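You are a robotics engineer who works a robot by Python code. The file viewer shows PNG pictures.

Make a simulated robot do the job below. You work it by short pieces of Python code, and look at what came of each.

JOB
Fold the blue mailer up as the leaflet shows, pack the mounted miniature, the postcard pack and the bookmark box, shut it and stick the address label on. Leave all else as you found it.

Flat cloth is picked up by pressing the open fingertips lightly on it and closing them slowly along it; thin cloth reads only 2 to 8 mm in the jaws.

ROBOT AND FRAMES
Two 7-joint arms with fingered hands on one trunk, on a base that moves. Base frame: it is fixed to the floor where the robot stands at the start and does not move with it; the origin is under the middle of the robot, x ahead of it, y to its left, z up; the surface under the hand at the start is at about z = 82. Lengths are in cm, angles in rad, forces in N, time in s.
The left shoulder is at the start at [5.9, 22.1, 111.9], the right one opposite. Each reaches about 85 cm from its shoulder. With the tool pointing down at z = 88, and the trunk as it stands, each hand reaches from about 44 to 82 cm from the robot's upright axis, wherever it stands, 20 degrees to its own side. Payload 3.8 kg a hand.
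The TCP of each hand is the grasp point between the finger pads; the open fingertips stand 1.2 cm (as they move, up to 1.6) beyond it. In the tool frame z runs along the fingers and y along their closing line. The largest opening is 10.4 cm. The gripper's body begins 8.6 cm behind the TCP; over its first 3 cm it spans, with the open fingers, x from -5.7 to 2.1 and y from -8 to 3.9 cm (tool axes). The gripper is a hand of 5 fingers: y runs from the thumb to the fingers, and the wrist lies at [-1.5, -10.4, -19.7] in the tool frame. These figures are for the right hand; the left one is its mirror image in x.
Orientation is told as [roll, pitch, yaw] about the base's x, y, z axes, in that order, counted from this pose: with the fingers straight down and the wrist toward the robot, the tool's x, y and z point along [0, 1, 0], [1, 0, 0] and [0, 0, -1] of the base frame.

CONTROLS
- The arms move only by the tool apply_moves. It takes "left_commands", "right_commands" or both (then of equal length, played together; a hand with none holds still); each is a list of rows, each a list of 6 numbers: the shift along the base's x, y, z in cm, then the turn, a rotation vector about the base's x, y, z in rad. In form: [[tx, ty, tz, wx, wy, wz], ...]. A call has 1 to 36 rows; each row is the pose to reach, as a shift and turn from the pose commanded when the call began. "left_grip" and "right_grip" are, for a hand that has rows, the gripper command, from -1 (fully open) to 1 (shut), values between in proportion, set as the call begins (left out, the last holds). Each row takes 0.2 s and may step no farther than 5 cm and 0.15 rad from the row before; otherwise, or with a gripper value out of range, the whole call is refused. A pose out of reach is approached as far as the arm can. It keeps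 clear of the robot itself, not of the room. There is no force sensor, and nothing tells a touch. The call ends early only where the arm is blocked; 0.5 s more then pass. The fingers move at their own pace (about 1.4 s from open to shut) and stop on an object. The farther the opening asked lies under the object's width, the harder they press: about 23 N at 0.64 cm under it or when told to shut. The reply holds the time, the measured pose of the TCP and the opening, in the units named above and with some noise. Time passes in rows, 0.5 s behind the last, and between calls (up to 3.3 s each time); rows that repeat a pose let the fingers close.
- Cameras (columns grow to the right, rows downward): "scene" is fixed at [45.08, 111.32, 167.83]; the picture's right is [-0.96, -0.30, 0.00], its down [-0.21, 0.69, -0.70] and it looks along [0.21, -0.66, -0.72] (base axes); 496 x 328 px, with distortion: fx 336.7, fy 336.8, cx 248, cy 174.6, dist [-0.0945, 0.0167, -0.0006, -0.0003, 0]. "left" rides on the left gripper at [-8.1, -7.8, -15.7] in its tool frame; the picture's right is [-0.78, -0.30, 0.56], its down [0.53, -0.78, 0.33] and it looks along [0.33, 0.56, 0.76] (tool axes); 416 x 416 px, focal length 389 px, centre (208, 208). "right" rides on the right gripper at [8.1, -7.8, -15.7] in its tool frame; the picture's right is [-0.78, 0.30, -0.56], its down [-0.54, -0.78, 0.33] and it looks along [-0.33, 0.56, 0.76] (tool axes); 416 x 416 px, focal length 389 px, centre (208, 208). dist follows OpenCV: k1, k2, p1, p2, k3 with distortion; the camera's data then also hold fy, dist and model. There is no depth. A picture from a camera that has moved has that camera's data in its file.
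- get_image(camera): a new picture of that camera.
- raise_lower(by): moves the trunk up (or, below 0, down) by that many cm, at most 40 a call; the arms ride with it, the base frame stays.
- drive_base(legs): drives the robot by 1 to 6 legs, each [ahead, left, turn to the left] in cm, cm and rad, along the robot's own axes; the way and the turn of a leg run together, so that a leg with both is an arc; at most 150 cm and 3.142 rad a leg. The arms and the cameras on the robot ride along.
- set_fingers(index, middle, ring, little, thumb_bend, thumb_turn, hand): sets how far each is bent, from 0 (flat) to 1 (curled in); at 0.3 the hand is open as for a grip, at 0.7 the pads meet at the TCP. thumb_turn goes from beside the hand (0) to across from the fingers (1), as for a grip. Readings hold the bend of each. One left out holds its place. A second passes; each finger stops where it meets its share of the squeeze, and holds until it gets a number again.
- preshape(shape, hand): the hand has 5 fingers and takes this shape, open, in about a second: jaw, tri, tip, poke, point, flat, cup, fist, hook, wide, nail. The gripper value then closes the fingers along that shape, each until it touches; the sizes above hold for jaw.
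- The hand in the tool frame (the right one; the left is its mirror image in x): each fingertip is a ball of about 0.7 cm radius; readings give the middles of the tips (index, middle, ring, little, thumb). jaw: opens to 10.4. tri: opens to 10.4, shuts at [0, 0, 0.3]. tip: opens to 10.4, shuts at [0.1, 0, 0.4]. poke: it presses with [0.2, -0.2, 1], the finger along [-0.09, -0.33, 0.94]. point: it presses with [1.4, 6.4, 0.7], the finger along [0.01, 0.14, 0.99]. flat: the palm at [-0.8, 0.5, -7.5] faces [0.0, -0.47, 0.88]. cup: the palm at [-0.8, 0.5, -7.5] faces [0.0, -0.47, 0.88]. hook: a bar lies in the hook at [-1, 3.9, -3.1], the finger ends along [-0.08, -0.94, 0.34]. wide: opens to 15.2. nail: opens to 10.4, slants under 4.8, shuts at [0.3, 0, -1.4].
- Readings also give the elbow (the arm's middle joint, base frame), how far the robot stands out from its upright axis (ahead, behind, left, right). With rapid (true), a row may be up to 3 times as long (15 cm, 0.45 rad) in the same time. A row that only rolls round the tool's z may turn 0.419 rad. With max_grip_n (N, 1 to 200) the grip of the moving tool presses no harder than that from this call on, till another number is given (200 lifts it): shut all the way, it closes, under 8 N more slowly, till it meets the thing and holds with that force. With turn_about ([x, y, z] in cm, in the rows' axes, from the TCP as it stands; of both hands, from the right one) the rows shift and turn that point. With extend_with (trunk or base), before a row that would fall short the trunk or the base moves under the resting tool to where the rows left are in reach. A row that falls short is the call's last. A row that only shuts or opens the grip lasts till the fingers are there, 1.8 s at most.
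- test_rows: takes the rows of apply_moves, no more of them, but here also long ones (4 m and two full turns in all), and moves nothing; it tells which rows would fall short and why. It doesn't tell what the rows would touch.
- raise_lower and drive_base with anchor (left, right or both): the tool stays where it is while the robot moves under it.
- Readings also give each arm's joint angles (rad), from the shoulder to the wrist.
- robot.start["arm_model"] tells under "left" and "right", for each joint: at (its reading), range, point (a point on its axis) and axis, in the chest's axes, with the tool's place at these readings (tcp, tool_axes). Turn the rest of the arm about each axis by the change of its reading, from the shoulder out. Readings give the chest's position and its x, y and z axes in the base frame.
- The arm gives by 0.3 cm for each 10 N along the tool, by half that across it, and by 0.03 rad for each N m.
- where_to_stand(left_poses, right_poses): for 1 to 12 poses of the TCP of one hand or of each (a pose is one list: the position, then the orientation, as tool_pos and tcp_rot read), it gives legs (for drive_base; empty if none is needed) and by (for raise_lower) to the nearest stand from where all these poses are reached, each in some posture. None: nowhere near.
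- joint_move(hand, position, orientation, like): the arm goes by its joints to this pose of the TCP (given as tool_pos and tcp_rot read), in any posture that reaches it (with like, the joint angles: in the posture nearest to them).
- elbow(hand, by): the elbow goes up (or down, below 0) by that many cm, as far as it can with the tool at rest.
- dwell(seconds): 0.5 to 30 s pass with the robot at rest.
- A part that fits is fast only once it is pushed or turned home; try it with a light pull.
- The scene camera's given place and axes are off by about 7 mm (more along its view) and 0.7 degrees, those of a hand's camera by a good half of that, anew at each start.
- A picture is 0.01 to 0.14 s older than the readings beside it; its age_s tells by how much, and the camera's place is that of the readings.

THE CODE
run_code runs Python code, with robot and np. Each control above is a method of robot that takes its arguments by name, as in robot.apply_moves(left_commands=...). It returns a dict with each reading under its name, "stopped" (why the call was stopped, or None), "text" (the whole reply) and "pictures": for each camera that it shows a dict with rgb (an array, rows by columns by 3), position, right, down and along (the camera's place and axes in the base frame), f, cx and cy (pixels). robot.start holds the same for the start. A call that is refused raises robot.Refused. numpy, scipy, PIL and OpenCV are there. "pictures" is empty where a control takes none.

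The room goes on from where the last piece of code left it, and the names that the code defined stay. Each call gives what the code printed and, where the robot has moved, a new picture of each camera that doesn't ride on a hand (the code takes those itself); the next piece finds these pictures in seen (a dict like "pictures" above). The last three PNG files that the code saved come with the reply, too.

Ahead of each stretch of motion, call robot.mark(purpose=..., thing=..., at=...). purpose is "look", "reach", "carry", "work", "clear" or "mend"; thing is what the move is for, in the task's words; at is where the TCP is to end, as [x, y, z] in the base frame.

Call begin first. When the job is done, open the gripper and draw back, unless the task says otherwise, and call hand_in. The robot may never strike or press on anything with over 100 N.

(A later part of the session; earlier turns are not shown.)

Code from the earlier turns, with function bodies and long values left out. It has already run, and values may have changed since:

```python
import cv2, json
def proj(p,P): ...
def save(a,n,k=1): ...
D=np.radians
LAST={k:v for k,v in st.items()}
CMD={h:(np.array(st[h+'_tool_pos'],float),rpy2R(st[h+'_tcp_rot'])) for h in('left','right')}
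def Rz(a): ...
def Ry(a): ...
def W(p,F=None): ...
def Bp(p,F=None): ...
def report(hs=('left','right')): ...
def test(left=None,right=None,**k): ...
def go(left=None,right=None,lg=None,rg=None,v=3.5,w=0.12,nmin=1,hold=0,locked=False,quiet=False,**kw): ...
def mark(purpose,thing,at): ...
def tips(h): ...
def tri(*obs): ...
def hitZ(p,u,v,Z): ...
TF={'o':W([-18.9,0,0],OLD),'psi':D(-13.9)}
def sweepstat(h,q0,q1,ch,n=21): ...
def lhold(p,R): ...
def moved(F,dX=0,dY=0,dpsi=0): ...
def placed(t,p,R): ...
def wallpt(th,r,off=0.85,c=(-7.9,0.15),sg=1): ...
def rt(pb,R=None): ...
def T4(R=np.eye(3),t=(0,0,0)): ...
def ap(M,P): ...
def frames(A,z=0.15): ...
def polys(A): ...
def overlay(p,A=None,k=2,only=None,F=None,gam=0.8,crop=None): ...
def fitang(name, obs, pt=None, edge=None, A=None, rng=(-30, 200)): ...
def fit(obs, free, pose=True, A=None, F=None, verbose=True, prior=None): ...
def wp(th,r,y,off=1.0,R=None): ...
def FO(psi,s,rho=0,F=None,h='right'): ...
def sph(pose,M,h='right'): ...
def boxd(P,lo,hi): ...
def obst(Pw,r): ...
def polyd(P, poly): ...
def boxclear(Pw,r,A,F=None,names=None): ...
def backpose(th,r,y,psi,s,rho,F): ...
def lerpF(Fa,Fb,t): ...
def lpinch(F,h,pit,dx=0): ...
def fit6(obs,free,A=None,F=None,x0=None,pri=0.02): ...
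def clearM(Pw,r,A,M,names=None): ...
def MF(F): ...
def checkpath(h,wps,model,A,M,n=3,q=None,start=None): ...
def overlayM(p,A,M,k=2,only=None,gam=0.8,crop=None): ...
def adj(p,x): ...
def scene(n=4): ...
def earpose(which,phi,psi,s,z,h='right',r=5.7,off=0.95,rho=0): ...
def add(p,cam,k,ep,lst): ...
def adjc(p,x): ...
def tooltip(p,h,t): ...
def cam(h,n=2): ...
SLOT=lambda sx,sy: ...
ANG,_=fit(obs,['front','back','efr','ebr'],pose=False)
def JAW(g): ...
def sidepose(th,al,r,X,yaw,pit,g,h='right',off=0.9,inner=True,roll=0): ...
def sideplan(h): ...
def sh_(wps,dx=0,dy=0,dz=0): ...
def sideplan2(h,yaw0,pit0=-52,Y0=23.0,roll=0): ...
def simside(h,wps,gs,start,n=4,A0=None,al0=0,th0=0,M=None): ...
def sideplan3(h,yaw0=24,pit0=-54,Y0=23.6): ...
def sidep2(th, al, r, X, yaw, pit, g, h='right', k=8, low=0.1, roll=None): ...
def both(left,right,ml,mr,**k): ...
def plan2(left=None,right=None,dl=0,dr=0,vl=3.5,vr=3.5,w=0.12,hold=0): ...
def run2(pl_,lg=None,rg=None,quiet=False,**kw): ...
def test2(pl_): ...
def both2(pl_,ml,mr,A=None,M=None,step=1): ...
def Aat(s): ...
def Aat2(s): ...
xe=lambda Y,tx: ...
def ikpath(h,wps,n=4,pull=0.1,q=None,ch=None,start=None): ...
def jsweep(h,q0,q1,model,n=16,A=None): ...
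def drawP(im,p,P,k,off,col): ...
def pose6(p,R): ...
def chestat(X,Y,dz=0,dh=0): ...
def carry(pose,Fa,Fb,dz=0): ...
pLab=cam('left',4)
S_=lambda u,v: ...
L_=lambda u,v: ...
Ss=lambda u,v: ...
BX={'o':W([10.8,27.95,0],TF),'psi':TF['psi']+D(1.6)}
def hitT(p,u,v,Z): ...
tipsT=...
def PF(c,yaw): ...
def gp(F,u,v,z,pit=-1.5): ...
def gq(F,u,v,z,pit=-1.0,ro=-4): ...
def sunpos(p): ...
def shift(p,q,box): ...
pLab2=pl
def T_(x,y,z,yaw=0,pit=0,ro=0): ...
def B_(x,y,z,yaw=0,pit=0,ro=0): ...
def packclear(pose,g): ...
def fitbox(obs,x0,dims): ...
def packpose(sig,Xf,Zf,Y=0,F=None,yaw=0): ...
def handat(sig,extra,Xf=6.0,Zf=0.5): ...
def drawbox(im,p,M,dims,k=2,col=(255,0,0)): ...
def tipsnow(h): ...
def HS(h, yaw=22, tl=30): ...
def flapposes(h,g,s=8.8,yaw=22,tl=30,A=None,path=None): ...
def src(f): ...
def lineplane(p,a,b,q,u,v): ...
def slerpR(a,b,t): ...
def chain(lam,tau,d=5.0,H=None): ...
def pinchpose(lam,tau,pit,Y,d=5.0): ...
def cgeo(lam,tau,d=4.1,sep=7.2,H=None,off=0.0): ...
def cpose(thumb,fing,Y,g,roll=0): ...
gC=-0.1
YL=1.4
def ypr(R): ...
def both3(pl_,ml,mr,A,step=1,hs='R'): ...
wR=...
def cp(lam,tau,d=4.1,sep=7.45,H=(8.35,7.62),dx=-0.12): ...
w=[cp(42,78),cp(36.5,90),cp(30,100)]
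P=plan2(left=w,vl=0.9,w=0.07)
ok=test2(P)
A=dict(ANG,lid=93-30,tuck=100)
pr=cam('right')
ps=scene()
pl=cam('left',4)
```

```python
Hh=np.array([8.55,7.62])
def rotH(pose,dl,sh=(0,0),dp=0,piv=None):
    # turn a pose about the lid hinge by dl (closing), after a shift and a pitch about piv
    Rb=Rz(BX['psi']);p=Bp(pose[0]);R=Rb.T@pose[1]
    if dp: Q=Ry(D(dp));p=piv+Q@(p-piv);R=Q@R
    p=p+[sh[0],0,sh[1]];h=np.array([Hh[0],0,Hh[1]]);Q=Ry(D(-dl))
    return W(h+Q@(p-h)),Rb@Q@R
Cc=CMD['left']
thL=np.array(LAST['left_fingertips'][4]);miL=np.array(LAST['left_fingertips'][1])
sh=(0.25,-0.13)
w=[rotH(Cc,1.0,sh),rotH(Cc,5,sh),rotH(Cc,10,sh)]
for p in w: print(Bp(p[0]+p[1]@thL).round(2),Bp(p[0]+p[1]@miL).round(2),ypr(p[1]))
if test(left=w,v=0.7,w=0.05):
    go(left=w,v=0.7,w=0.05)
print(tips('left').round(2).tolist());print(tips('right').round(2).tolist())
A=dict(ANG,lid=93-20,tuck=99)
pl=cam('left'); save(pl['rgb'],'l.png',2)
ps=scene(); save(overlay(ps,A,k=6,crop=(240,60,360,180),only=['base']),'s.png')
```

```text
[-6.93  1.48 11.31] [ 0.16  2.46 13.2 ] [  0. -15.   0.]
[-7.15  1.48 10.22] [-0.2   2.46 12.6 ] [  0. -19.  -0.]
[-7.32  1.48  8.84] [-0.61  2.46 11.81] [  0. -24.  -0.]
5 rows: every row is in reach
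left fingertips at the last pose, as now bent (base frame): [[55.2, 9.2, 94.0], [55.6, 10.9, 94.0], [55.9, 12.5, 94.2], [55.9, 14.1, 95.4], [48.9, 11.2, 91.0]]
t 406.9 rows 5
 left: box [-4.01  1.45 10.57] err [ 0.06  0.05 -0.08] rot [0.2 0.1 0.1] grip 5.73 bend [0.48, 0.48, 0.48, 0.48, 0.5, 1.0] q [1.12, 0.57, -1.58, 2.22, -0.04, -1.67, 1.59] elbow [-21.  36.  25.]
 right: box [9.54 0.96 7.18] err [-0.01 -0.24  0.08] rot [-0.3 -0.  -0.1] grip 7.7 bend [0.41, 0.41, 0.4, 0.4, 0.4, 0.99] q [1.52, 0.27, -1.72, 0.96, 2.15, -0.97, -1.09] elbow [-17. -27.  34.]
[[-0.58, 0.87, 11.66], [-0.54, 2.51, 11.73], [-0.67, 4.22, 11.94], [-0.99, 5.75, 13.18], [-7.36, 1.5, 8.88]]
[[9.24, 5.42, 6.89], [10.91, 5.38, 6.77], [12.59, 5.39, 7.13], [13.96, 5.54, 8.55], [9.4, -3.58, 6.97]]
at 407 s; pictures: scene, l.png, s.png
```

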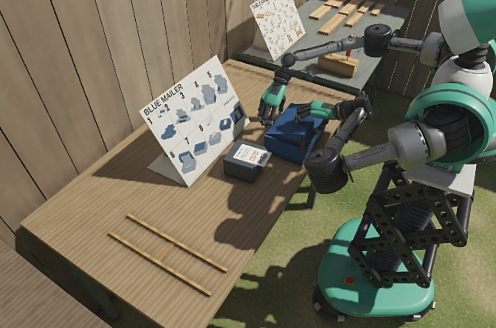

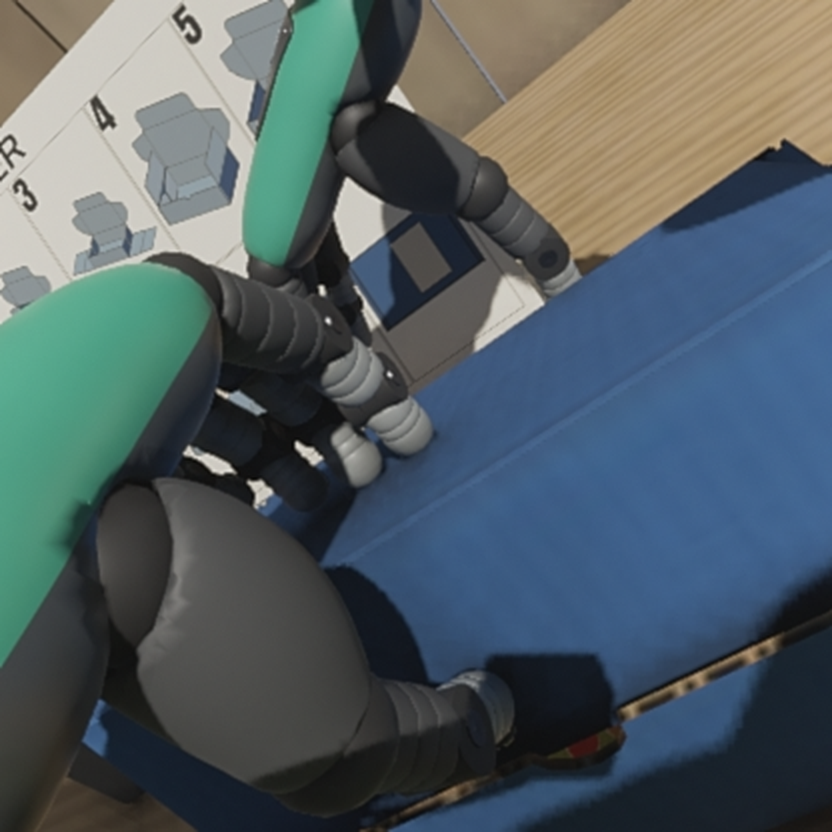

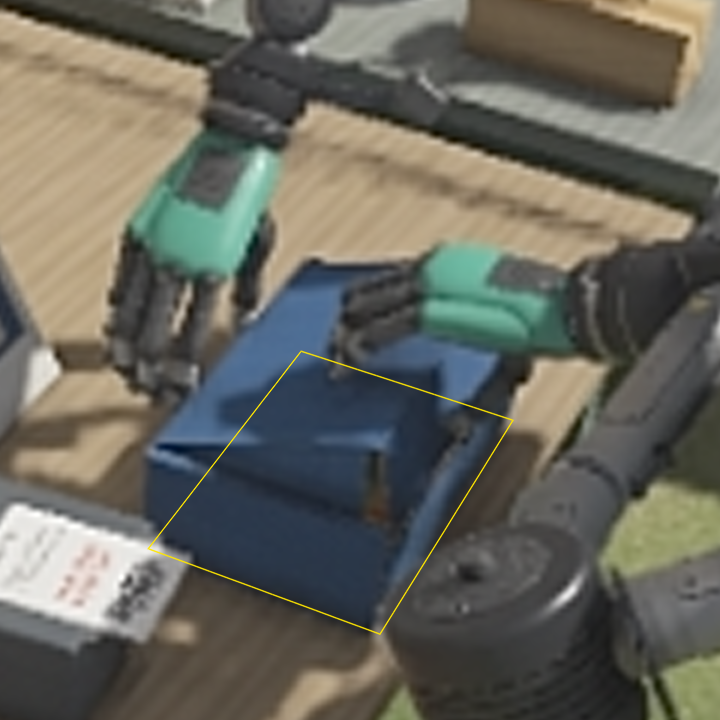

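```python
miL=np.array(LAST['left_fingertips'][1]);thL=np.array(LAST['left_fingertips'][4])
def fp(X,Z,pit): return placed(miL,W([X,2.46,Z]),B_(0,0,0,0,pit,0)[1])
w=[fp(-0.8,10.65,-14.5),fp(-0.95,9.5,-5),fp(-1.0,8.55,4),fp(-1.0,8.05,6)]
for p in w: print(Bp(p[0]+p[1]@thL).round(2),Bp(p[0]).round(2))
P=plan2(left=w,vl=0.7,w=0.07); ok=test2(P); both3(P,JAW(gC),JAW(-0.5),A,hs='',step=2)
if ok: run2(P)
print(tips('left').round(2).tolist());print(tips('right').round(2).tolist())
A=dict(ANG,lid=93,tuck=86)
pr=cam('right'); save(pr['rgb'],'r.png',2)
pl=cam('left'); save(pl['rgb'],'l.png',2)
ps=scene(); save(overlay(ps,A,k=6,crop=(240,60,360,180),only=['base']),'s.png')
```

```text
[-7.98  1.45  8.96] [-4.41  1.4  10.08]
[-8.32  1.45  9.02] [-4.61  1.4   9.53]
[-8.35  1.45  9.22] [-4.61  1.4   9.15]
[-8.32  1.45  8.98] [-4.58  1.4   8.78]
9 rows: every row is in reach
left 
0 hands 6.3
2 hands 6.0
4 hands 5.9
6 hands 5.8
8 hands 5.8
t 409.1 rows 9
 left: box [-4.32  1.45  8.93] err [0.26 0.05 0.15] rot [-0.3 -0.1 -0.3] grip 5.66 bend [0.48, 0.48, 0.48, 0.48, 0.49, 1.0] q [1.14, 0.54, -1.34, 2.02, 0.62, -1.62, 1.38] elbow [-20.  35.  26.]
 right: box [9.55 0.93 7.16] err [-0.   -0.27  0.06] rot [-0.2  0.  -0.1] grip 7.84 bend [0.4, 0.4, 0.4, 0.4, 0.4, 0.99] q [1.52, 0.27, -1.72, 0.96, 2.15, -0.97, -1.09] elbow [-16. -27.  34.]
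[[-0.8, 0.85, 8.18], [-0.81, 2.59, 8.06], [-0.73, 4.2, 8.44], [-0.38, 5.75, 9.67], [-7.95, 1.51, 8.95]]
[[9.22, 5.57, 6.78], [10.91, 5.38, 6.69], [12.59, 5.36, 7.1], [13.97, 5.51, 8.52], [9.26, -3.67, 6.89]]
at 409 s; pictures: scene, r.png, l.png, s.png
```

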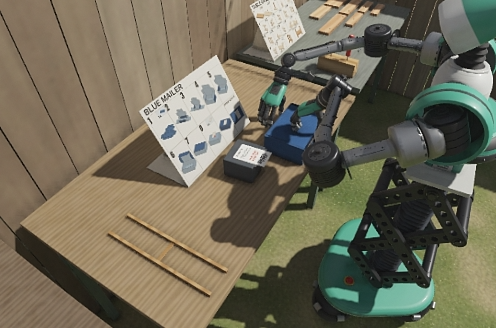

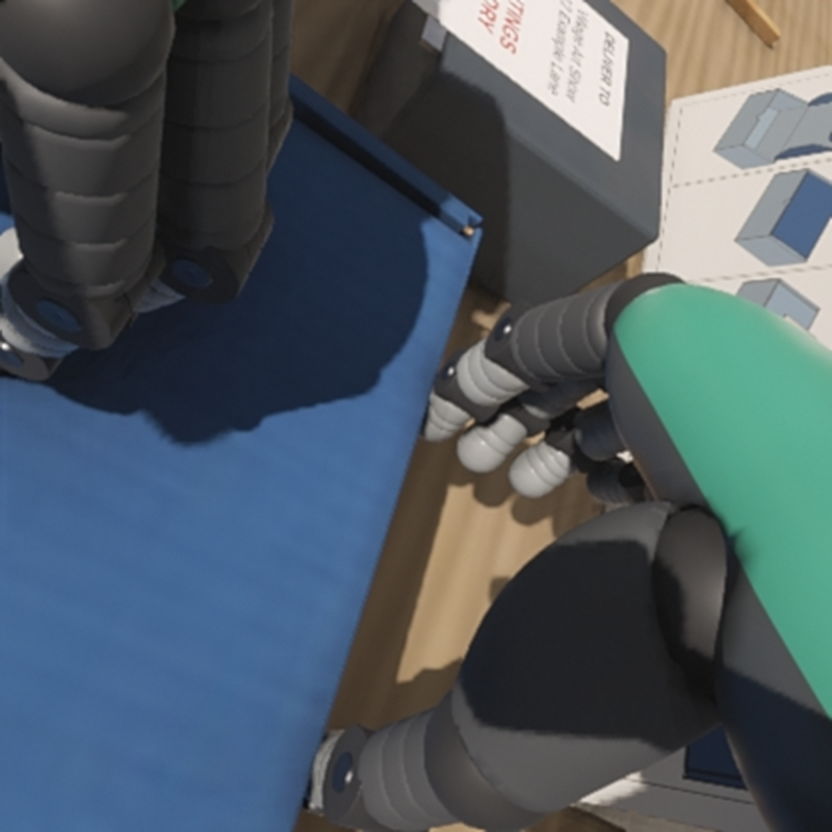

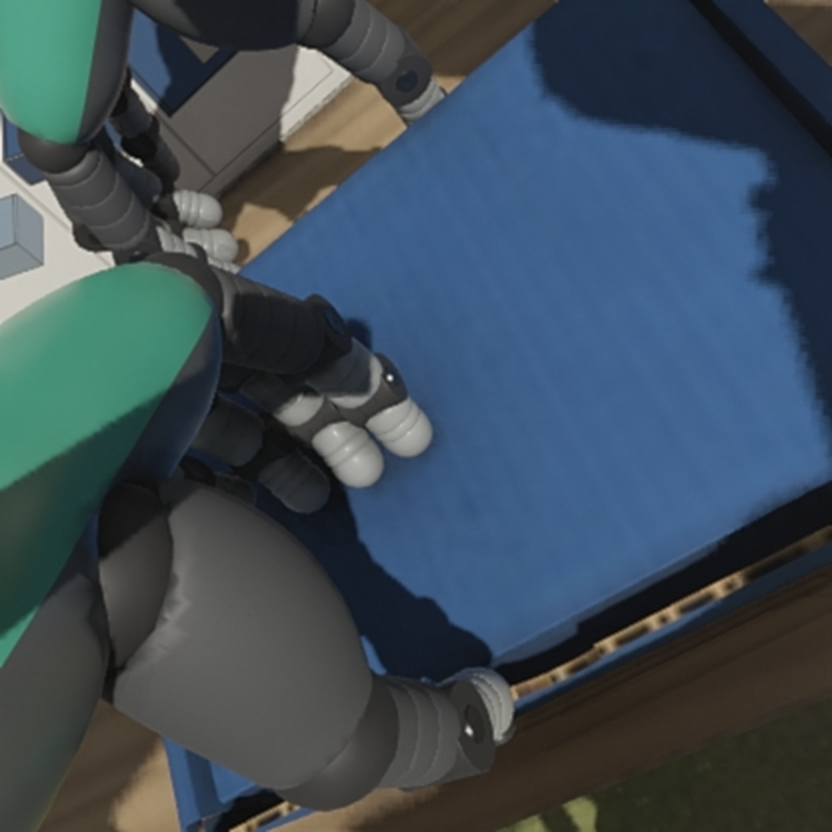

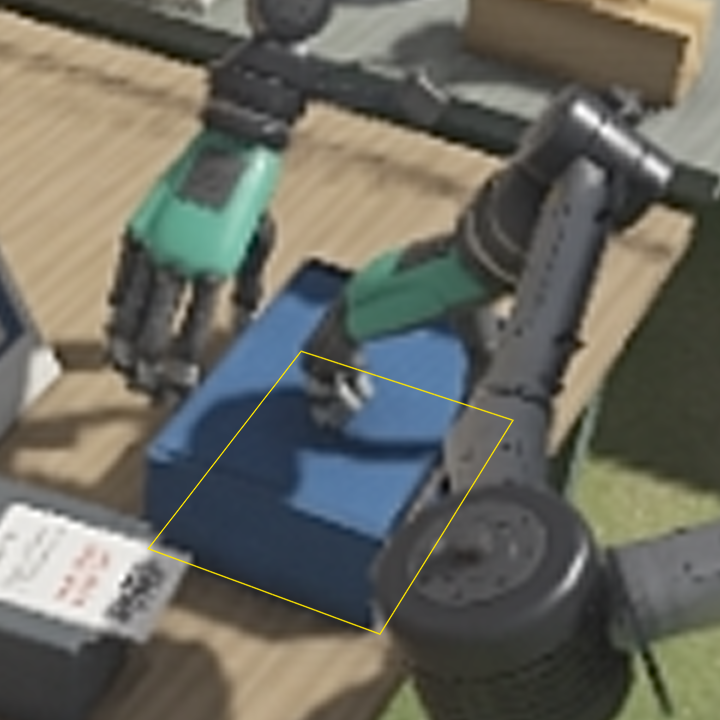

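```python
print('front top',[hitZ(pl,u/2,v/2,7.45).round(2) for u,v in ((260,820),(530,690),(660,620),(810,542))])
print('lid front edge',[hitZ(pl,u/2,v/2,7.3).round(2) for u,v in ((510,655),(660,575),(820,487))])
plc=pl;prc=pr;psc=ps
c=CMD['left']
w=[(c[0]+[0,0,1.0],c[1]),(c[0]+Rz(BX['psi'])@np.array([-0.3,0.5,3.2]),B_(0,0,0,0,3,0)[1])]
mark('clear','lid of the mailer',w[-1][0])
go(left=w,v=1.0)
print(tips('left').round(2).tolist())
pr=cam('right'); save(pr['rgb'],'r.png',2)
pl=cam('left'); save(pl['rgb'],'l.png',2)
ps=scene(); save(overlay(ps,A,k=6,crop=(240,60,360,180),only=['base']),'s.png')
```

```text
front top [array([-7.92,  9.83,  7.45]), array([-8.02,  1.04,  7.45]), array([-7.93, -2.43,  7.45]), array([-7.88, -5.91,  7.45])]
lid front edge [array([-7.09,  1.22,  7.3 ]), array([-7.06, -2.88,  7.3 ]), array([-6.98, -6.66,  7.3 ])]
t 411.0 rows 5
 left: box [-4.64  1.91 11.83] err [ 0.24  0.01 -0.15] rot [-0.   0.2 -0.1] grip 5.66 bend [0.48, 0.48, 0.48, 0.48, 0.49, 1.0] q [1.17, 0.55, -1.31, 2.1, 0.62, -1.68, 1.39] elbow [-20.  36.  27.]
 right: box [9.62 1.08 7.23] err [ 0.07 -0.12  0.13] rot [-0.2  0.  -0.1] grip 7.94 bend [0.4, 0.4, 0.4, 0.4, 0.39, 0.99] q [1.52, 0.27, -1.72, 0.96, 2.15, -0.97, -1.09] elbow [-16. -27.  34.]
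[[-1.09, 1.32, 11.24], [-1.11, 3.06, 11.13], [-1.04, 4.67, 11.52], [-0.76, 6.21, 12.76], [-8.27, 1.95, 11.68]]
at 411 s; pictures: scene, r.png, l.png, s.png
```

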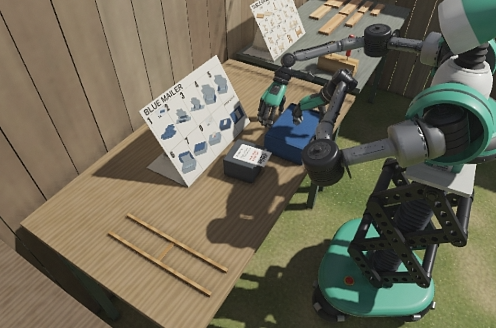

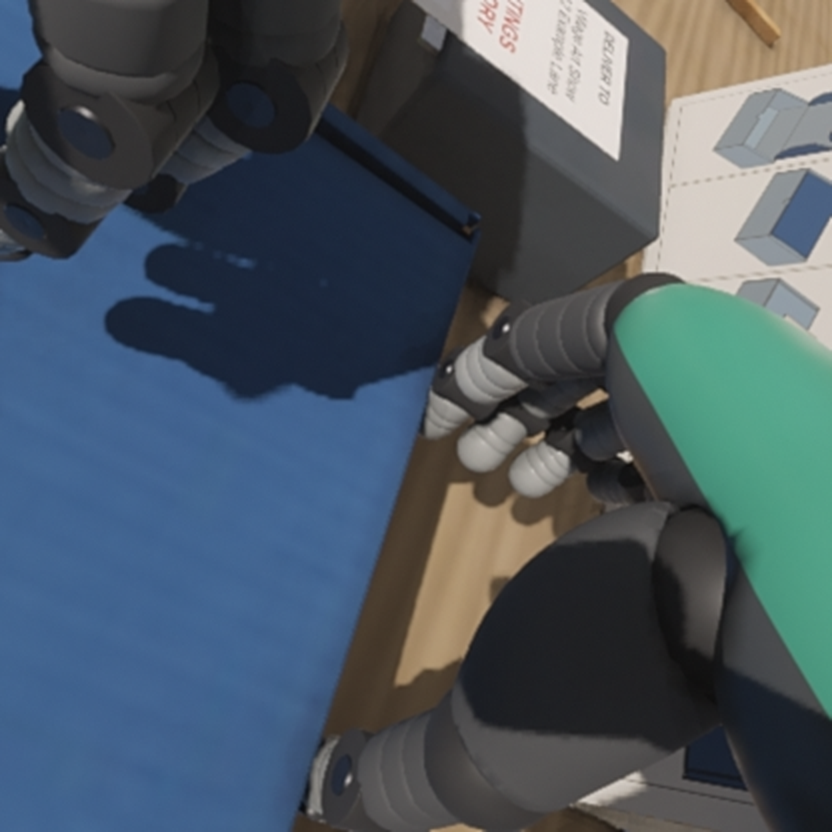

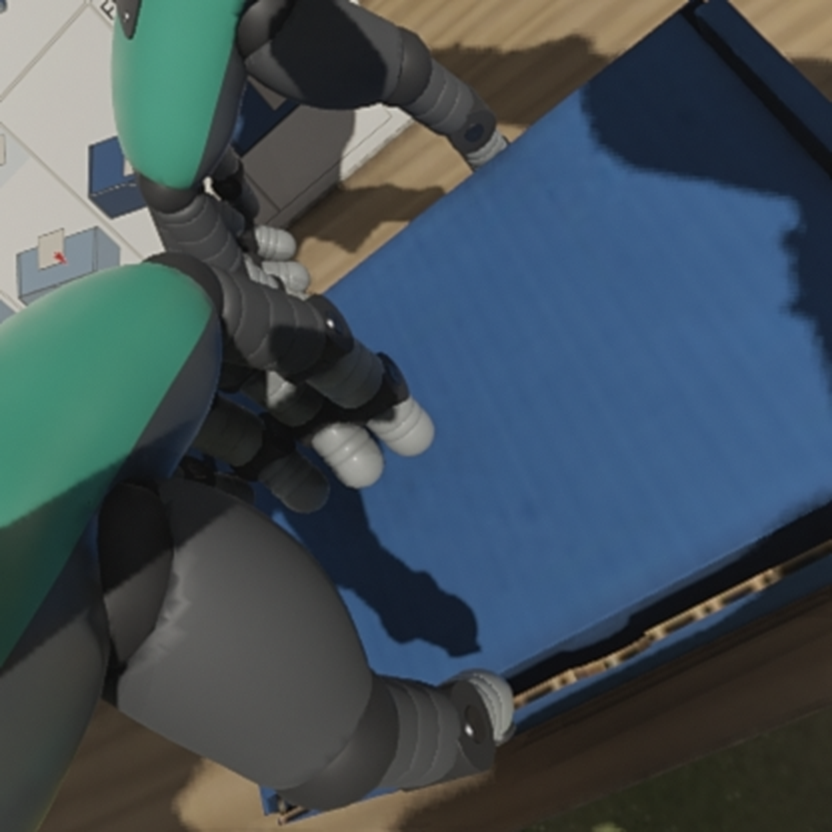

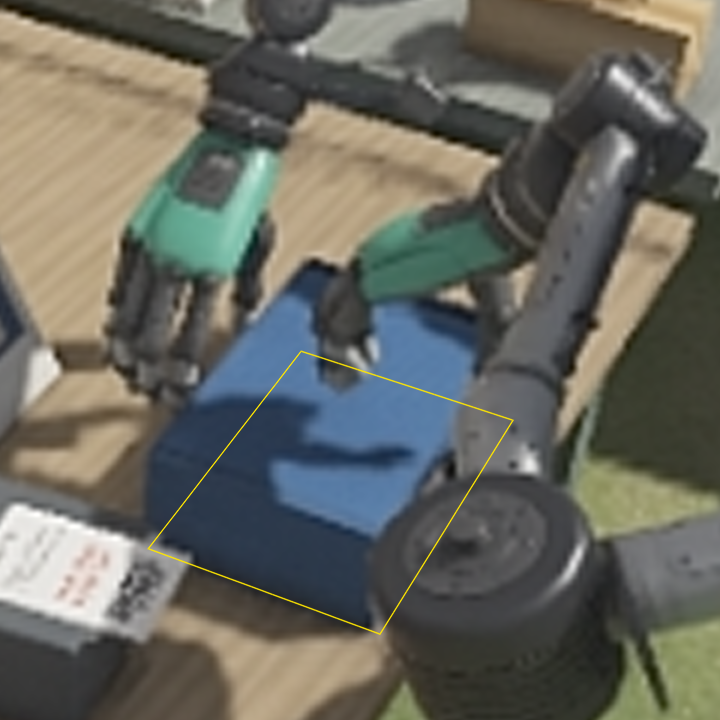

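```python
pics={k:v for k,v in globals().items() if isinstance(v,dict) and 'rgb' in v and 'position' in v}
def leafview(p,Y0=28,Y1=56,S0=0,S1=15,s=40):
    Ys=np.arange(Y1,Y0,-1/s);Ss=np.arange(S1,S0,-1/s);S,Y=np.meshgrid(Ss,Ys,indexing='ij')
    Pw=np.stack([31.3+0.49*S,Y,0.872*S],-1)@Rz(TF['psi']).T+TF['o']
    uv,zz=proj(p,Pw);uv[zz<0]=-10
    return np.clip(cv2.remap(p['rgb'].astype('f4'),uv[...,0].astype('f4')-0.5,uv[...,1].astype('f4')-0.5,cv2.INTER_CUBIC),0,255).astype('u1')
c=W([31.3+0.49*6,32.5,0.872*6],TF);out=[]
for k,p in pics.items():
    uv,z=proj(p,c)
    if z>0 and 20<uv[0]<p['rgb'].shape[1]-20 and 20<uv[1]<p['rgb'].shape[0]-20: out.append((round(float(z),1),k,uv.round(0).tolist()))
print(sorted(out)[:15])
im=[]
for p in (pLab,pLab2): im.append(cv2.resize(p['rgb'].astype('u1'),None,fx=2,fy=2,interpolation=cv2.INTER_CUBIC))
save(np.hstack(im),'lab.png')
```

```text
[(27.0, 'pr', [360.0, 336.0]), (27.1, 'prc', [358.0, 334.0]), (31.3, 'pl2', [76.0, 52.0]), (35.7, 'plc', [105.0, 21.0]), (39.2, 'pl', [140.0, 48.0]), (47.8, 'R22', [298.0, 56.0]), (48.8, 'R21', [235.0, 84.0]), (49.3, 'L16', [56.0, 281.0]), (134.1, 'S', [239.0, 117.0]), (134.1, 'Sc', [239.0, 117.0]), (134.1, 'ps', [239.0, 117.0]), (134.1, 'ps0', [239.0, 117.0]), (134.1, 'psc', [239.0, 117.0]), (134.2, 'S0', [243.0, 117.0]), (134.2, 'S1', [243.0, 117.0])]
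at 411 s; pictures: lab.png
```

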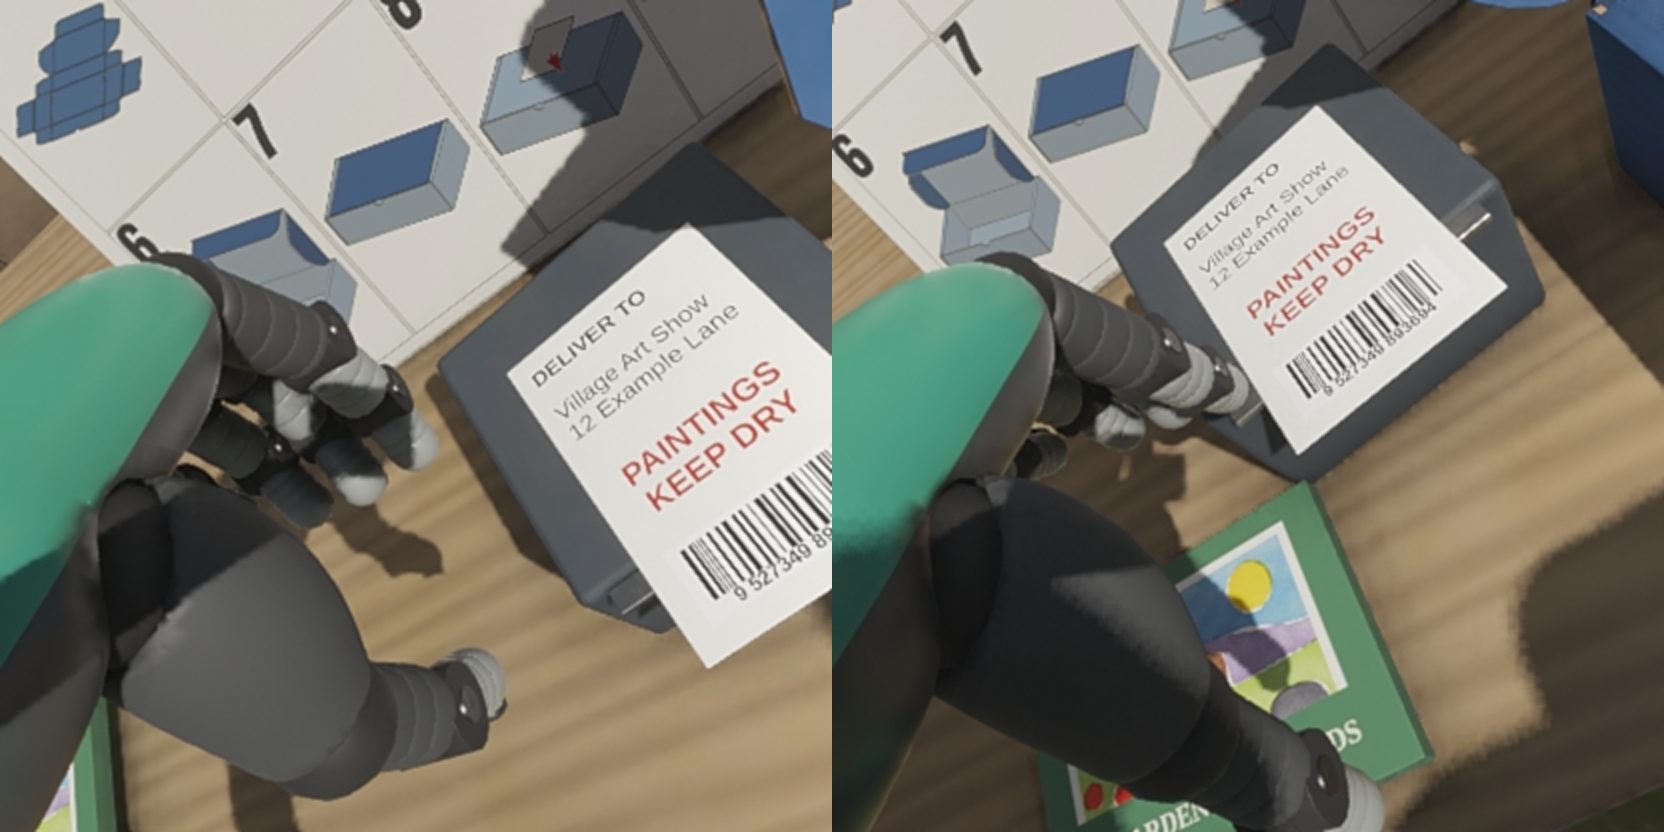

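```python
for box,lab in (([(231,151),(329,62),(385,132),(290,213)],[(279,120),(309,95),(352,148),(322,173)]),([(275,183),(368,102),(420,168),(330,241)],[(321,153),(352,130),(388,178),(358,204)]),
                ([(194,206),(303,198),(305,275),(196,282)],[(245,213),(277,211),(279,271),(247,274)])):
    Hm=cv2.getPerspectiveTransform(np.float32(box),np.float32([(8.1,12.2),(8.1,-12.2),(-8.1,-12.2),(-8.1,12.2)]))
    q=cv2.perspectiveTransform(np.float32([lab]),Hm)[0];print(q.round(1).tolist(),q.mean(0).round(2))
for n,a,b in (('far left',(507,373),(1164-832,243)),('far right',(687,223),(1317-832,105)),('near left',(708,668),(1297-832,455)),('bar left',(624,612),(1243-832,425))):
    P_,e=tri((pLab,a[0]/2,a[1]/2),(pLab2,b[0]/2,b[1]/2));print(n,Bp(P_,TF).round(2),round(e,2))
print('far right w/ right cam',[ (Bp(x[0],TF).round(2),round(x[1],2)) for x in (tri((pLab,687/2,223/2),(pr,619/2,158/2)),tri((pLab2,485/2,105/2),(pr,619/2,158/2)))])
print('far left w/ right cam',[ (Bp(x[0],TF).round(2),round(x[1],2)) for x in (tri((pLab,507/2,373/2),(pr,629/2,38/2)),tri((pLab2,332/2,243/2),(pr,629/2,38/2)))])
for Z in (7.8,8.1,8.4): print(Z,[hitT(pLab2,(u-832)/2,v/2,Z).round(2) for u,v in ((1164,243),(1317,105),(1508,286),(1297,455))])
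ps=scene(12)
save(cv2.resize(ps['rgb'][135:190,215:280].astype('u1'),None,fx=14,fy=14,interpolation=cv2.INTER_CUBIC),'s.png')
save(np.hstack([leafview(pl,28,46,0,13),leafview(pLab,36,54,0,13)]),'leaf.png')
```

```text
[[6.5, 1.5], [6.199999809265137, -5.699999809265137], [-6.300000190734863, -5.5], [-6.199999809265137, 2.0999999046325684]] [ 0.03 -1.9 ]
[[6.699999809265137, 1.100000023841858], [6.099999904632568, -6.5], [-5.5, -5.900000095367432], [-5.800000190734863, 2.299999952316284]] [ 0.38 -2.23]
[[5.800000190734863, 0.800000011920929], [5.800000190734863, -6.400000095367432], [-6.900000095367432, -6.5], [-7.099999904632568, 0.699999988079071]] [-0.6  -2.85]
far left [22.35 55.81  7.92] 0.04
far right [23.24 48.37  7.94] 0.0
near left [11.21 54.44  7.71] 0.06
bar left [13.61 55.9   7.19] 0.01
far right w/ right cam [(array([23.5 , 48.35,  7.58]), np.float64(0.0)), (array([23.53, 48.35,  7.64]), np.float64(0.06))]
far left w/ right cam [(array([22.56, 55.84,  7.65]), np.float64(0.01)), (array([22.62, 55.94,  7.65]), np.float64(0.04))]
7.8 [array([22.5, 55.9,  7.8]), array([23.42, 48.37,  7.8 ]), array([12.11, 46.93,  7.8 ]), array([11.15, 54.48,  7.8 ])]
8.1 [array([22.13, 55.79,  8.1 ]), array([23.04, 48.38,  8.1 ]), array([11.9 , 46.96,  8.1 ]), array([10.96, 54.39,  8.1 ])]
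8.4 [array([21.76, 55.68,  8.4 ]), array([22.65, 48.38,  8.4 ]), array([11.7 , 46.99,  8.4 ]), array([10.77, 54.3 ,  8.4 ])]
at 411 s; pictures: s.png, leaf.png
```

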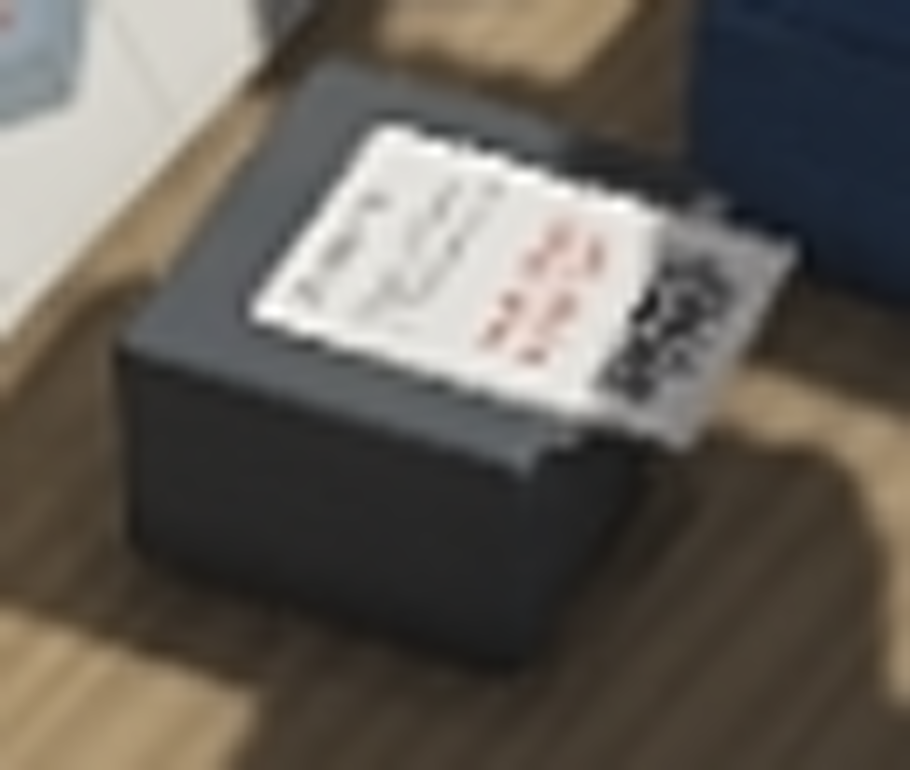

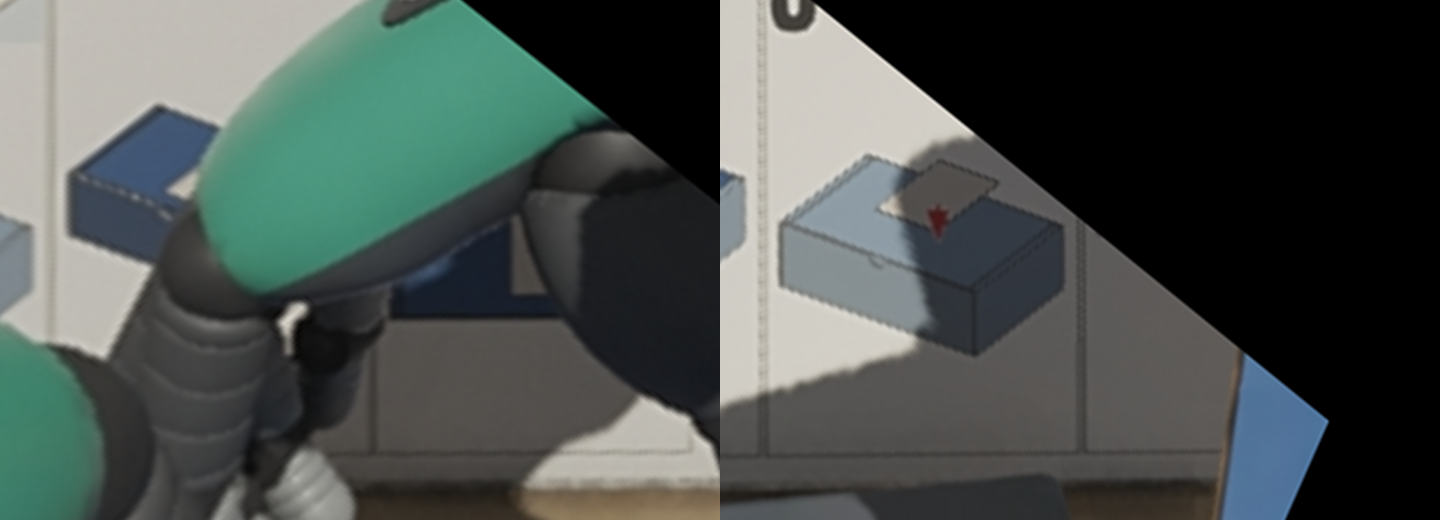

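```python
ANG.update(lid=94.5,tuck=86,front=87)
yl=7.3;uL=np.array([np.cos(D(yl)),np.sin(D(yl)),0]);nearc=np.array([11.65,50.7,7.75])
def LT(dx,dz=0,pit=-75,dy=0):
    p=nearc+dx*uL+[0,dy,dz];return T_(*p,yl,pit,0)
gA=1-2.6/7.6
wL=[T_(7.5,31.5,12.6,2,-20),T_(8.3,35.5,13,4,-45),T_(7.5,43,12.3,6,-63),LT(-4.5,1.6,-73,-0.5),LT(-2.8,0.15,dy=-0.2)]
ikpath('left',wL+[LT(1.0,0.1,dy=-0.2)])
P=plan2(left=wL,vl=3.5,w=0.13); test2(P); both3(P,JAW(0.5),JAW(-0.5),ANG,hs='L')
Pw,rr=sph(LT(1.0,0.1),JAW(0.5),'left');PT=(Pw-TF['o'])@Rz(TF['psi']);print((boxd(PT,[0,-15.2,-4],[70,130,0])-rr).min(),PT[[0,4,8,12,16,17]].round(2).tolist())
```

```text
0 0.0 0.36 [ 1.25  0.57 -1.39  2.1   0.66 -1.65  1.45] [-9. 63. 29.]
1 0.0 0.25 [ 1.23  0.65 -1.57  2.26  0.15 -1.64  1.6 ] [-11.  65.  28.]
2 0.0 0.23 [ 0.73  0.76 -1.41  2.28 -0.68 -1.53  1.52] [-19.  68.  20.]
3 0.0 0.31 [ 0.28  0.91 -1.14  2.21 -1.26 -1.32  1.77] [-28.  71.  19.]
4 0.0 0.5 [ 0.06  0.95 -0.96  2.01 -1.57 -1.31  2.09] [-32.  72.  20.]
5 0.0 0.62 [ 0.05  0.87 -0.9   1.89 -1.65 -1.27  2.17] [-32.  71.  18.]
6 0.0 0.71 [ 0.12  0.82 -0.87  1.8  -1.63 -1.19  2.2 ] [-31.  70.  17.]
13 rows: every row is in reach
left 
0 hands 5.0 L [-4.5  2.1 12.1] {} {}
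1 hands 5.5 L [-4.   2.6 12.3] {} {}
2 hands 6.2 L [-3.5  3.2 12.5] {} {}
3 hands 7.1 L [-3.   3.9 12.7] {} {}
4 hands 7.1 L [-2.7  4.9 12.8] {} {}
5 hands 7.4 L [-2.4  6.1 12.9] {} {}
6 hands 7.7 L [-2.3  7.5 13. ] {} {}
7 hands 9.0 L [-2.4 10.  12.9] {} {}
8 hands 10.7 L [-2.7 13.3 12.5] {} {}
9 hands 12.8 L [-3.  16.6 12. ] {} {}
10 hands 15.2 L [-3.3 19.8 10.9] {} {}
11 hands 16.4 L [-2.5 21.9  8.8] {} {'stand': 2.4}
12 hands 16.0 L [-1.3 22.2  7.9] {} {'stand': 1.0}
2.7698638484596234 [[13.53, 50.32, 9.69], [13.42, 52.04, 9.66], [12.82, 53.65, 9.81], [11.21, 54.93, 10.25], [12.39, 50.79, 5.74], [9.83, 50.37, 5.35]]
at 411 s; pictures: scene
```

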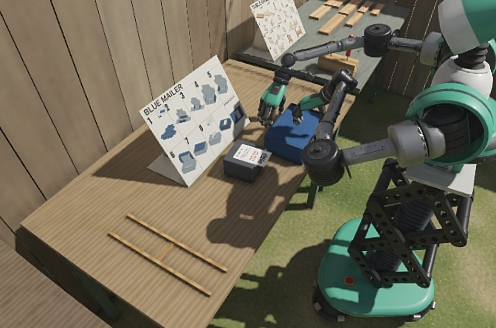

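```python
mark('reach','address label',LT(1.0,0.1)[0])
run2(P,lg=gA)
print(tipsT('left').tolist())
labC=np.array([[22.5,55.9,7.75],[23.45,48.35,7.75],[12.1,46.9,7.75],[11.2,54.45,7.75]])
def drawpoly(p,Pw,k=2,gam=0.8,im=None,col=(255,230,0)):
    if im is None: im=np.ascontiguousarray(cv2.resize((255*(np.clip(p['rgb'],0,255)/255)**gam).astype('u1'),None,fx=k,fy=k,interpolation=cv2.INTER_CUBIC))
    uv,z=proj(p,Pw)
    for i in range(len(Pw)): cv2.line(im,tuple(np.round(uv[i]*k*8).astype(int)),tuple(np.round(uv[i-1]*k*8).astype(int)),col,1,cv2.LINE_AA,3)
    return im
labW=np.array([W(c,TF) for c in labC])
pl=cam('left'); save(drawpoly(pl,labW),'l.png')
pr=cam('right'); save(drawpoly(pr,labW),'r.png')
ps=scene(); save(drawpoly(ps,labW,k=6)[90*6:210*6,210*6:340*6],'s.png')
```

```text
t 414.1 rows 13
 left: box [-1.16 22.37  7.76] err [ 0.14  0.13 -0.14] rot [-0.1 -0.1  0.1] grip 2.49 bend [0.6, 0.6, 0.6, 0.6, 0.61, 1.0] q [0.96, 0.95, -1.98, 1.89, -1.23, -1.75, 2.23] elbow [-29.  45.  25.]
 right: box [9.59 1.08 7.24] err [ 0.04 -0.12  0.14] rot [-0.2  0.  -0.1] grip 7.98 bend [0.4, 0.4, 0.4, 0.4, 0.39, 0.99] q [1.52, 0.27, -1.72, 0.96, 2.15, -0.97, -1.09] elbow [-16. -27.  34.]
[[10.02, 49.78, 9.58], [9.81, 51.53, 9.57], [9.22, 53.15, 9.7], [7.91, 54.44, 10.25], [8.75, 50.21, 5.69]]
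at 414 s; pictures: scene, l.png, r.png, s.png
```

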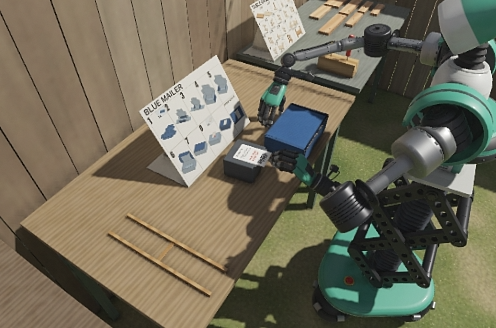

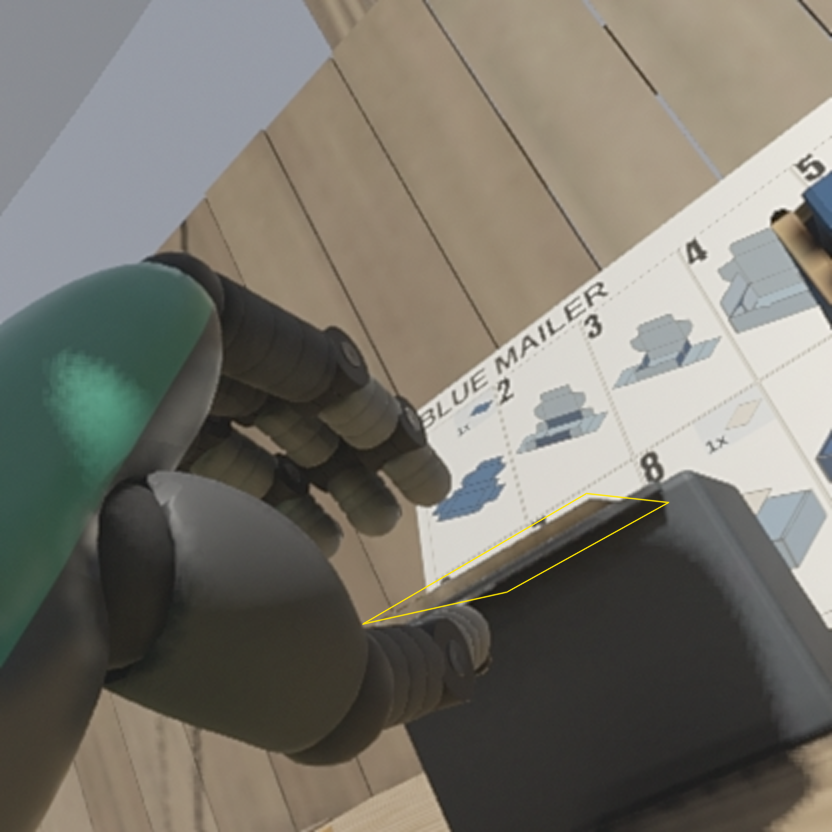

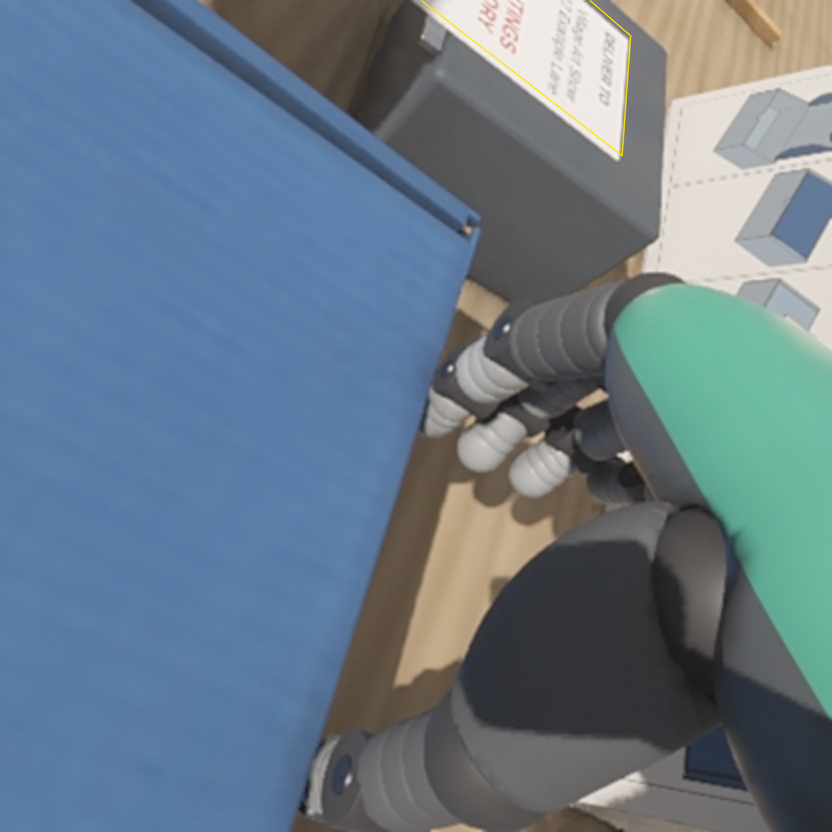

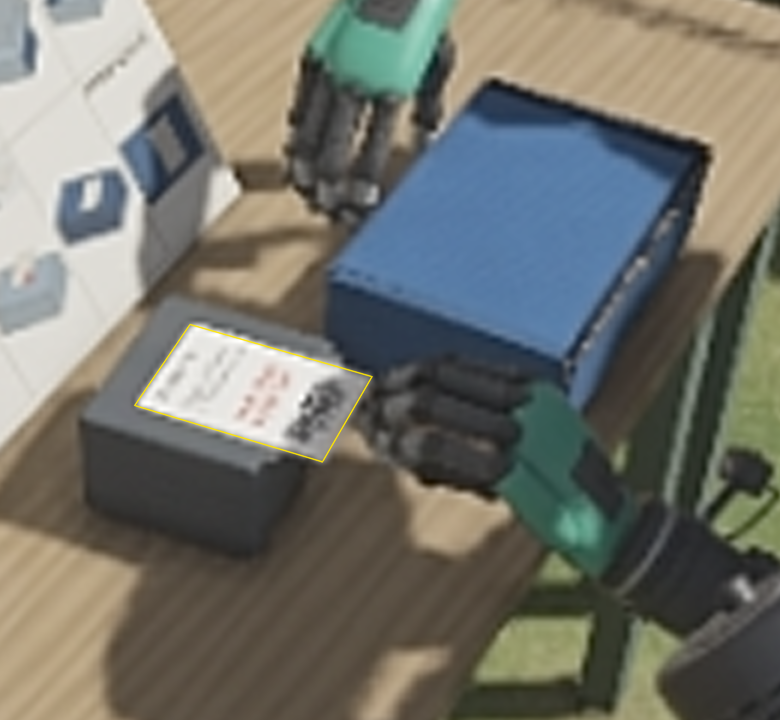

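```python
G0=LT(0.9,0.15,dy=-0.3)
go(left=[G0],v=1.5,quiet=True); print(tipsT('left').tolist())
go(left=[G0],lg=1,quiet=True); report(['left']); print(tipsT('left').tolist())
pl=cam('left'); save(drawpoly(pl,labW),'l.png')
pr=cam('right'); save(drawpoly(pr,labW)[0:300,300:760],'r.png',2)
ps=scene(); save(drawpoly(ps,labW,k=8)[120*8:200*8,210*8:310*8],'s.png')
```

```text
[[13.67, 50.18, 9.61], [13.46, 51.93, 9.61], [12.87, 53.54, 9.74], [11.56, 54.83, 10.3], [12.38, 50.61, 5.73]]
 left: box [ 2.5  22.39  7.81] err [ 0.12 -0.12 -0.09] rot [ 0.1 -0.   0.1] grip 0.01 bend [0.69, 0.71, 0.71, 0.72, 0.71, 1.0] q [1.0, 0.91, -1.96, 1.8, -1.17, -1.69, 2.27] elbow [-28.  44.  25.]
[[13.37, 49.88, 8.09], [12.81, 51.38, 8.06], [12.43, 53.16, 7.86], [11.04, 54.52, 8.2], [12.78, 50.38, 7.07]]
at 417 s; pictures: scene, l.png, r.png, s.png
```

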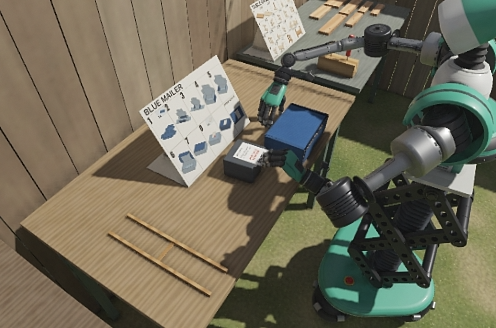

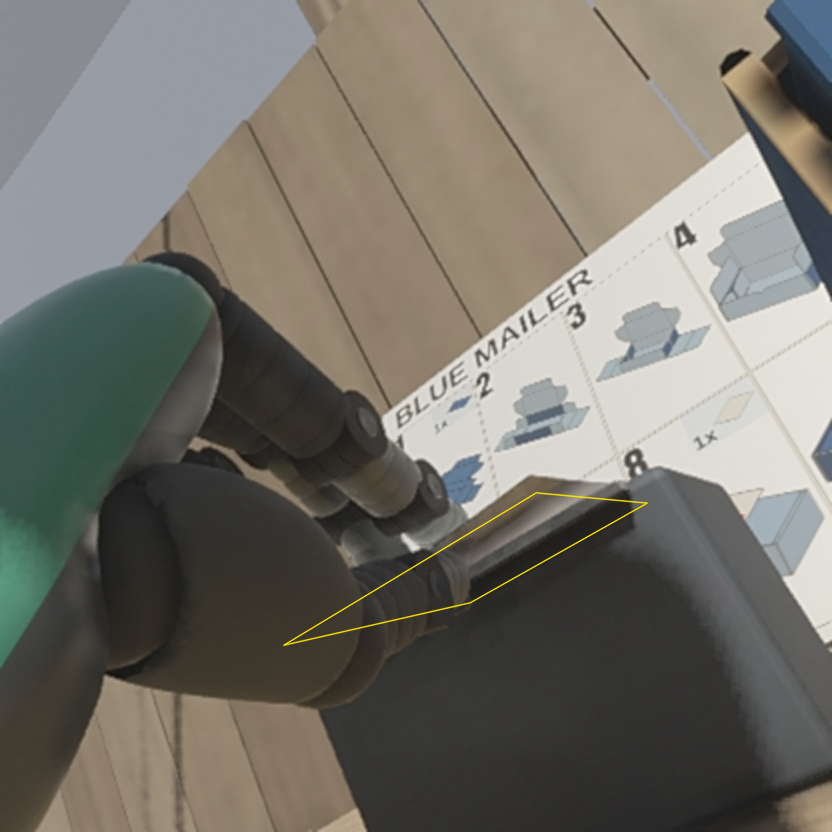

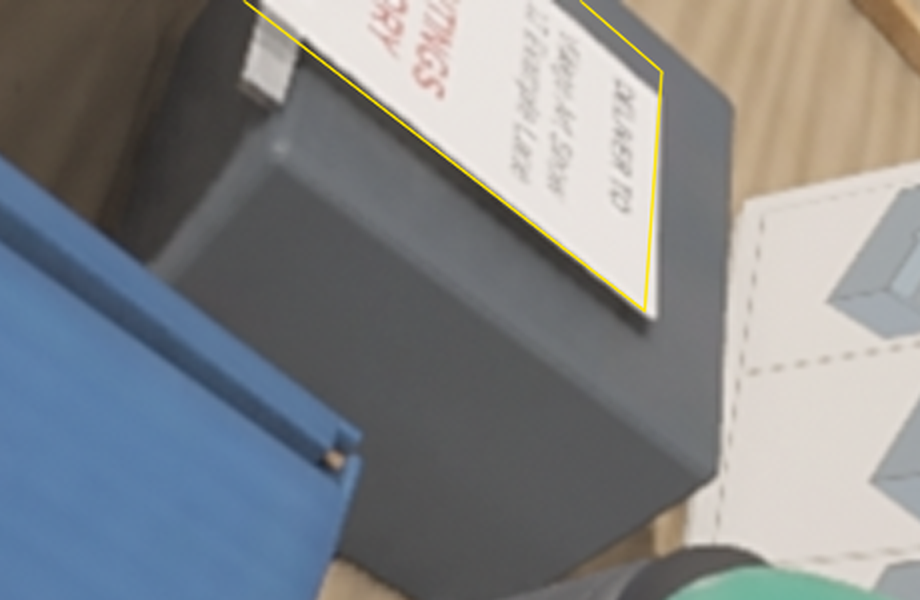

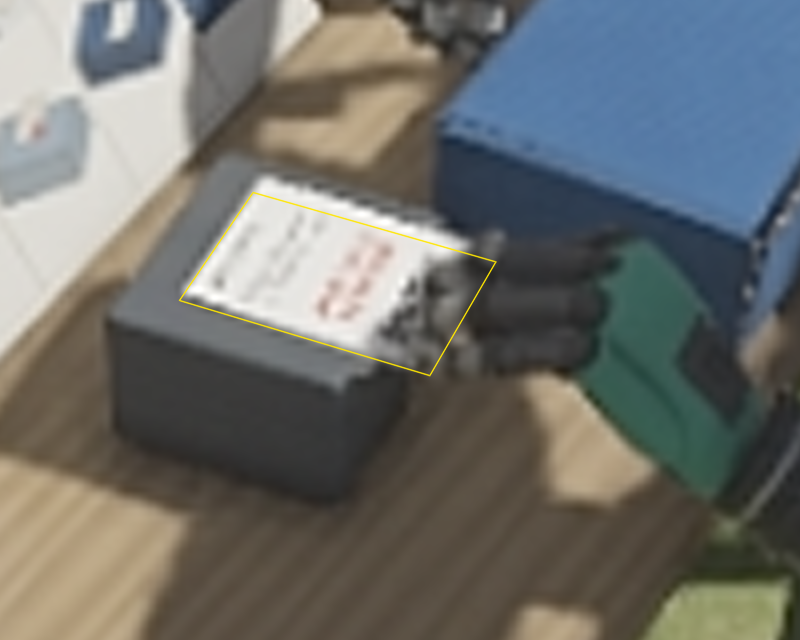

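```python
mark('carry','address label',W([-4.5,-2.1,10.5]))
w=[LT(0.6,1.5,dy=-0.3),LT(-0.3,4.5,dy=-0.6)]
go(left=w,v=1.1); print(tipsT('left').tolist())
pl=cam('left'); save(pl['rgb'],'l.png',2)
pr=cam('right'); save(drawpoly(pr,labW)[0:300,300:760],'r.png',2)
ps=scene(); save(drawpoly(ps,labW,k=8)[110*8:200*8,210*8:320*8],'s.png')
```

```text
t 419.5 rows 6
 left: box [ 1.19 22.18 12.21] err [ 0.02  0.1  -0.04] rot [0.  0.1 0.1] grip 0.01 bend [0.68, 0.71, 0.72, 0.72, 0.72, 1.0] q [1.06, 1.01, -1.96, 2.0, -1.17, -1.68, 2.18] elbow [-29.  46.  28.]
 right: box [9.59 1.09 7.23] err [ 0.04 -0.11  0.13] rot [-0.2  0.  -0.1] grip 7.89 bend [0.41, 0.4, 0.4, 0.4, 0.39, 0.99] q [1.52, 0.27, -1.72, 0.96, 2.15, -0.97, -1.09] elbow [-16. -27.  34.]
[[12.07, 49.57, 12.51], [11.6, 51.37, 12.45], [11.04, 52.95, 12.3], [9.74, 54.28, 12.6], [11.51, 50.04, 11.63]]
at 420 s; pictures: scene, l.png, r.png, s.png
```

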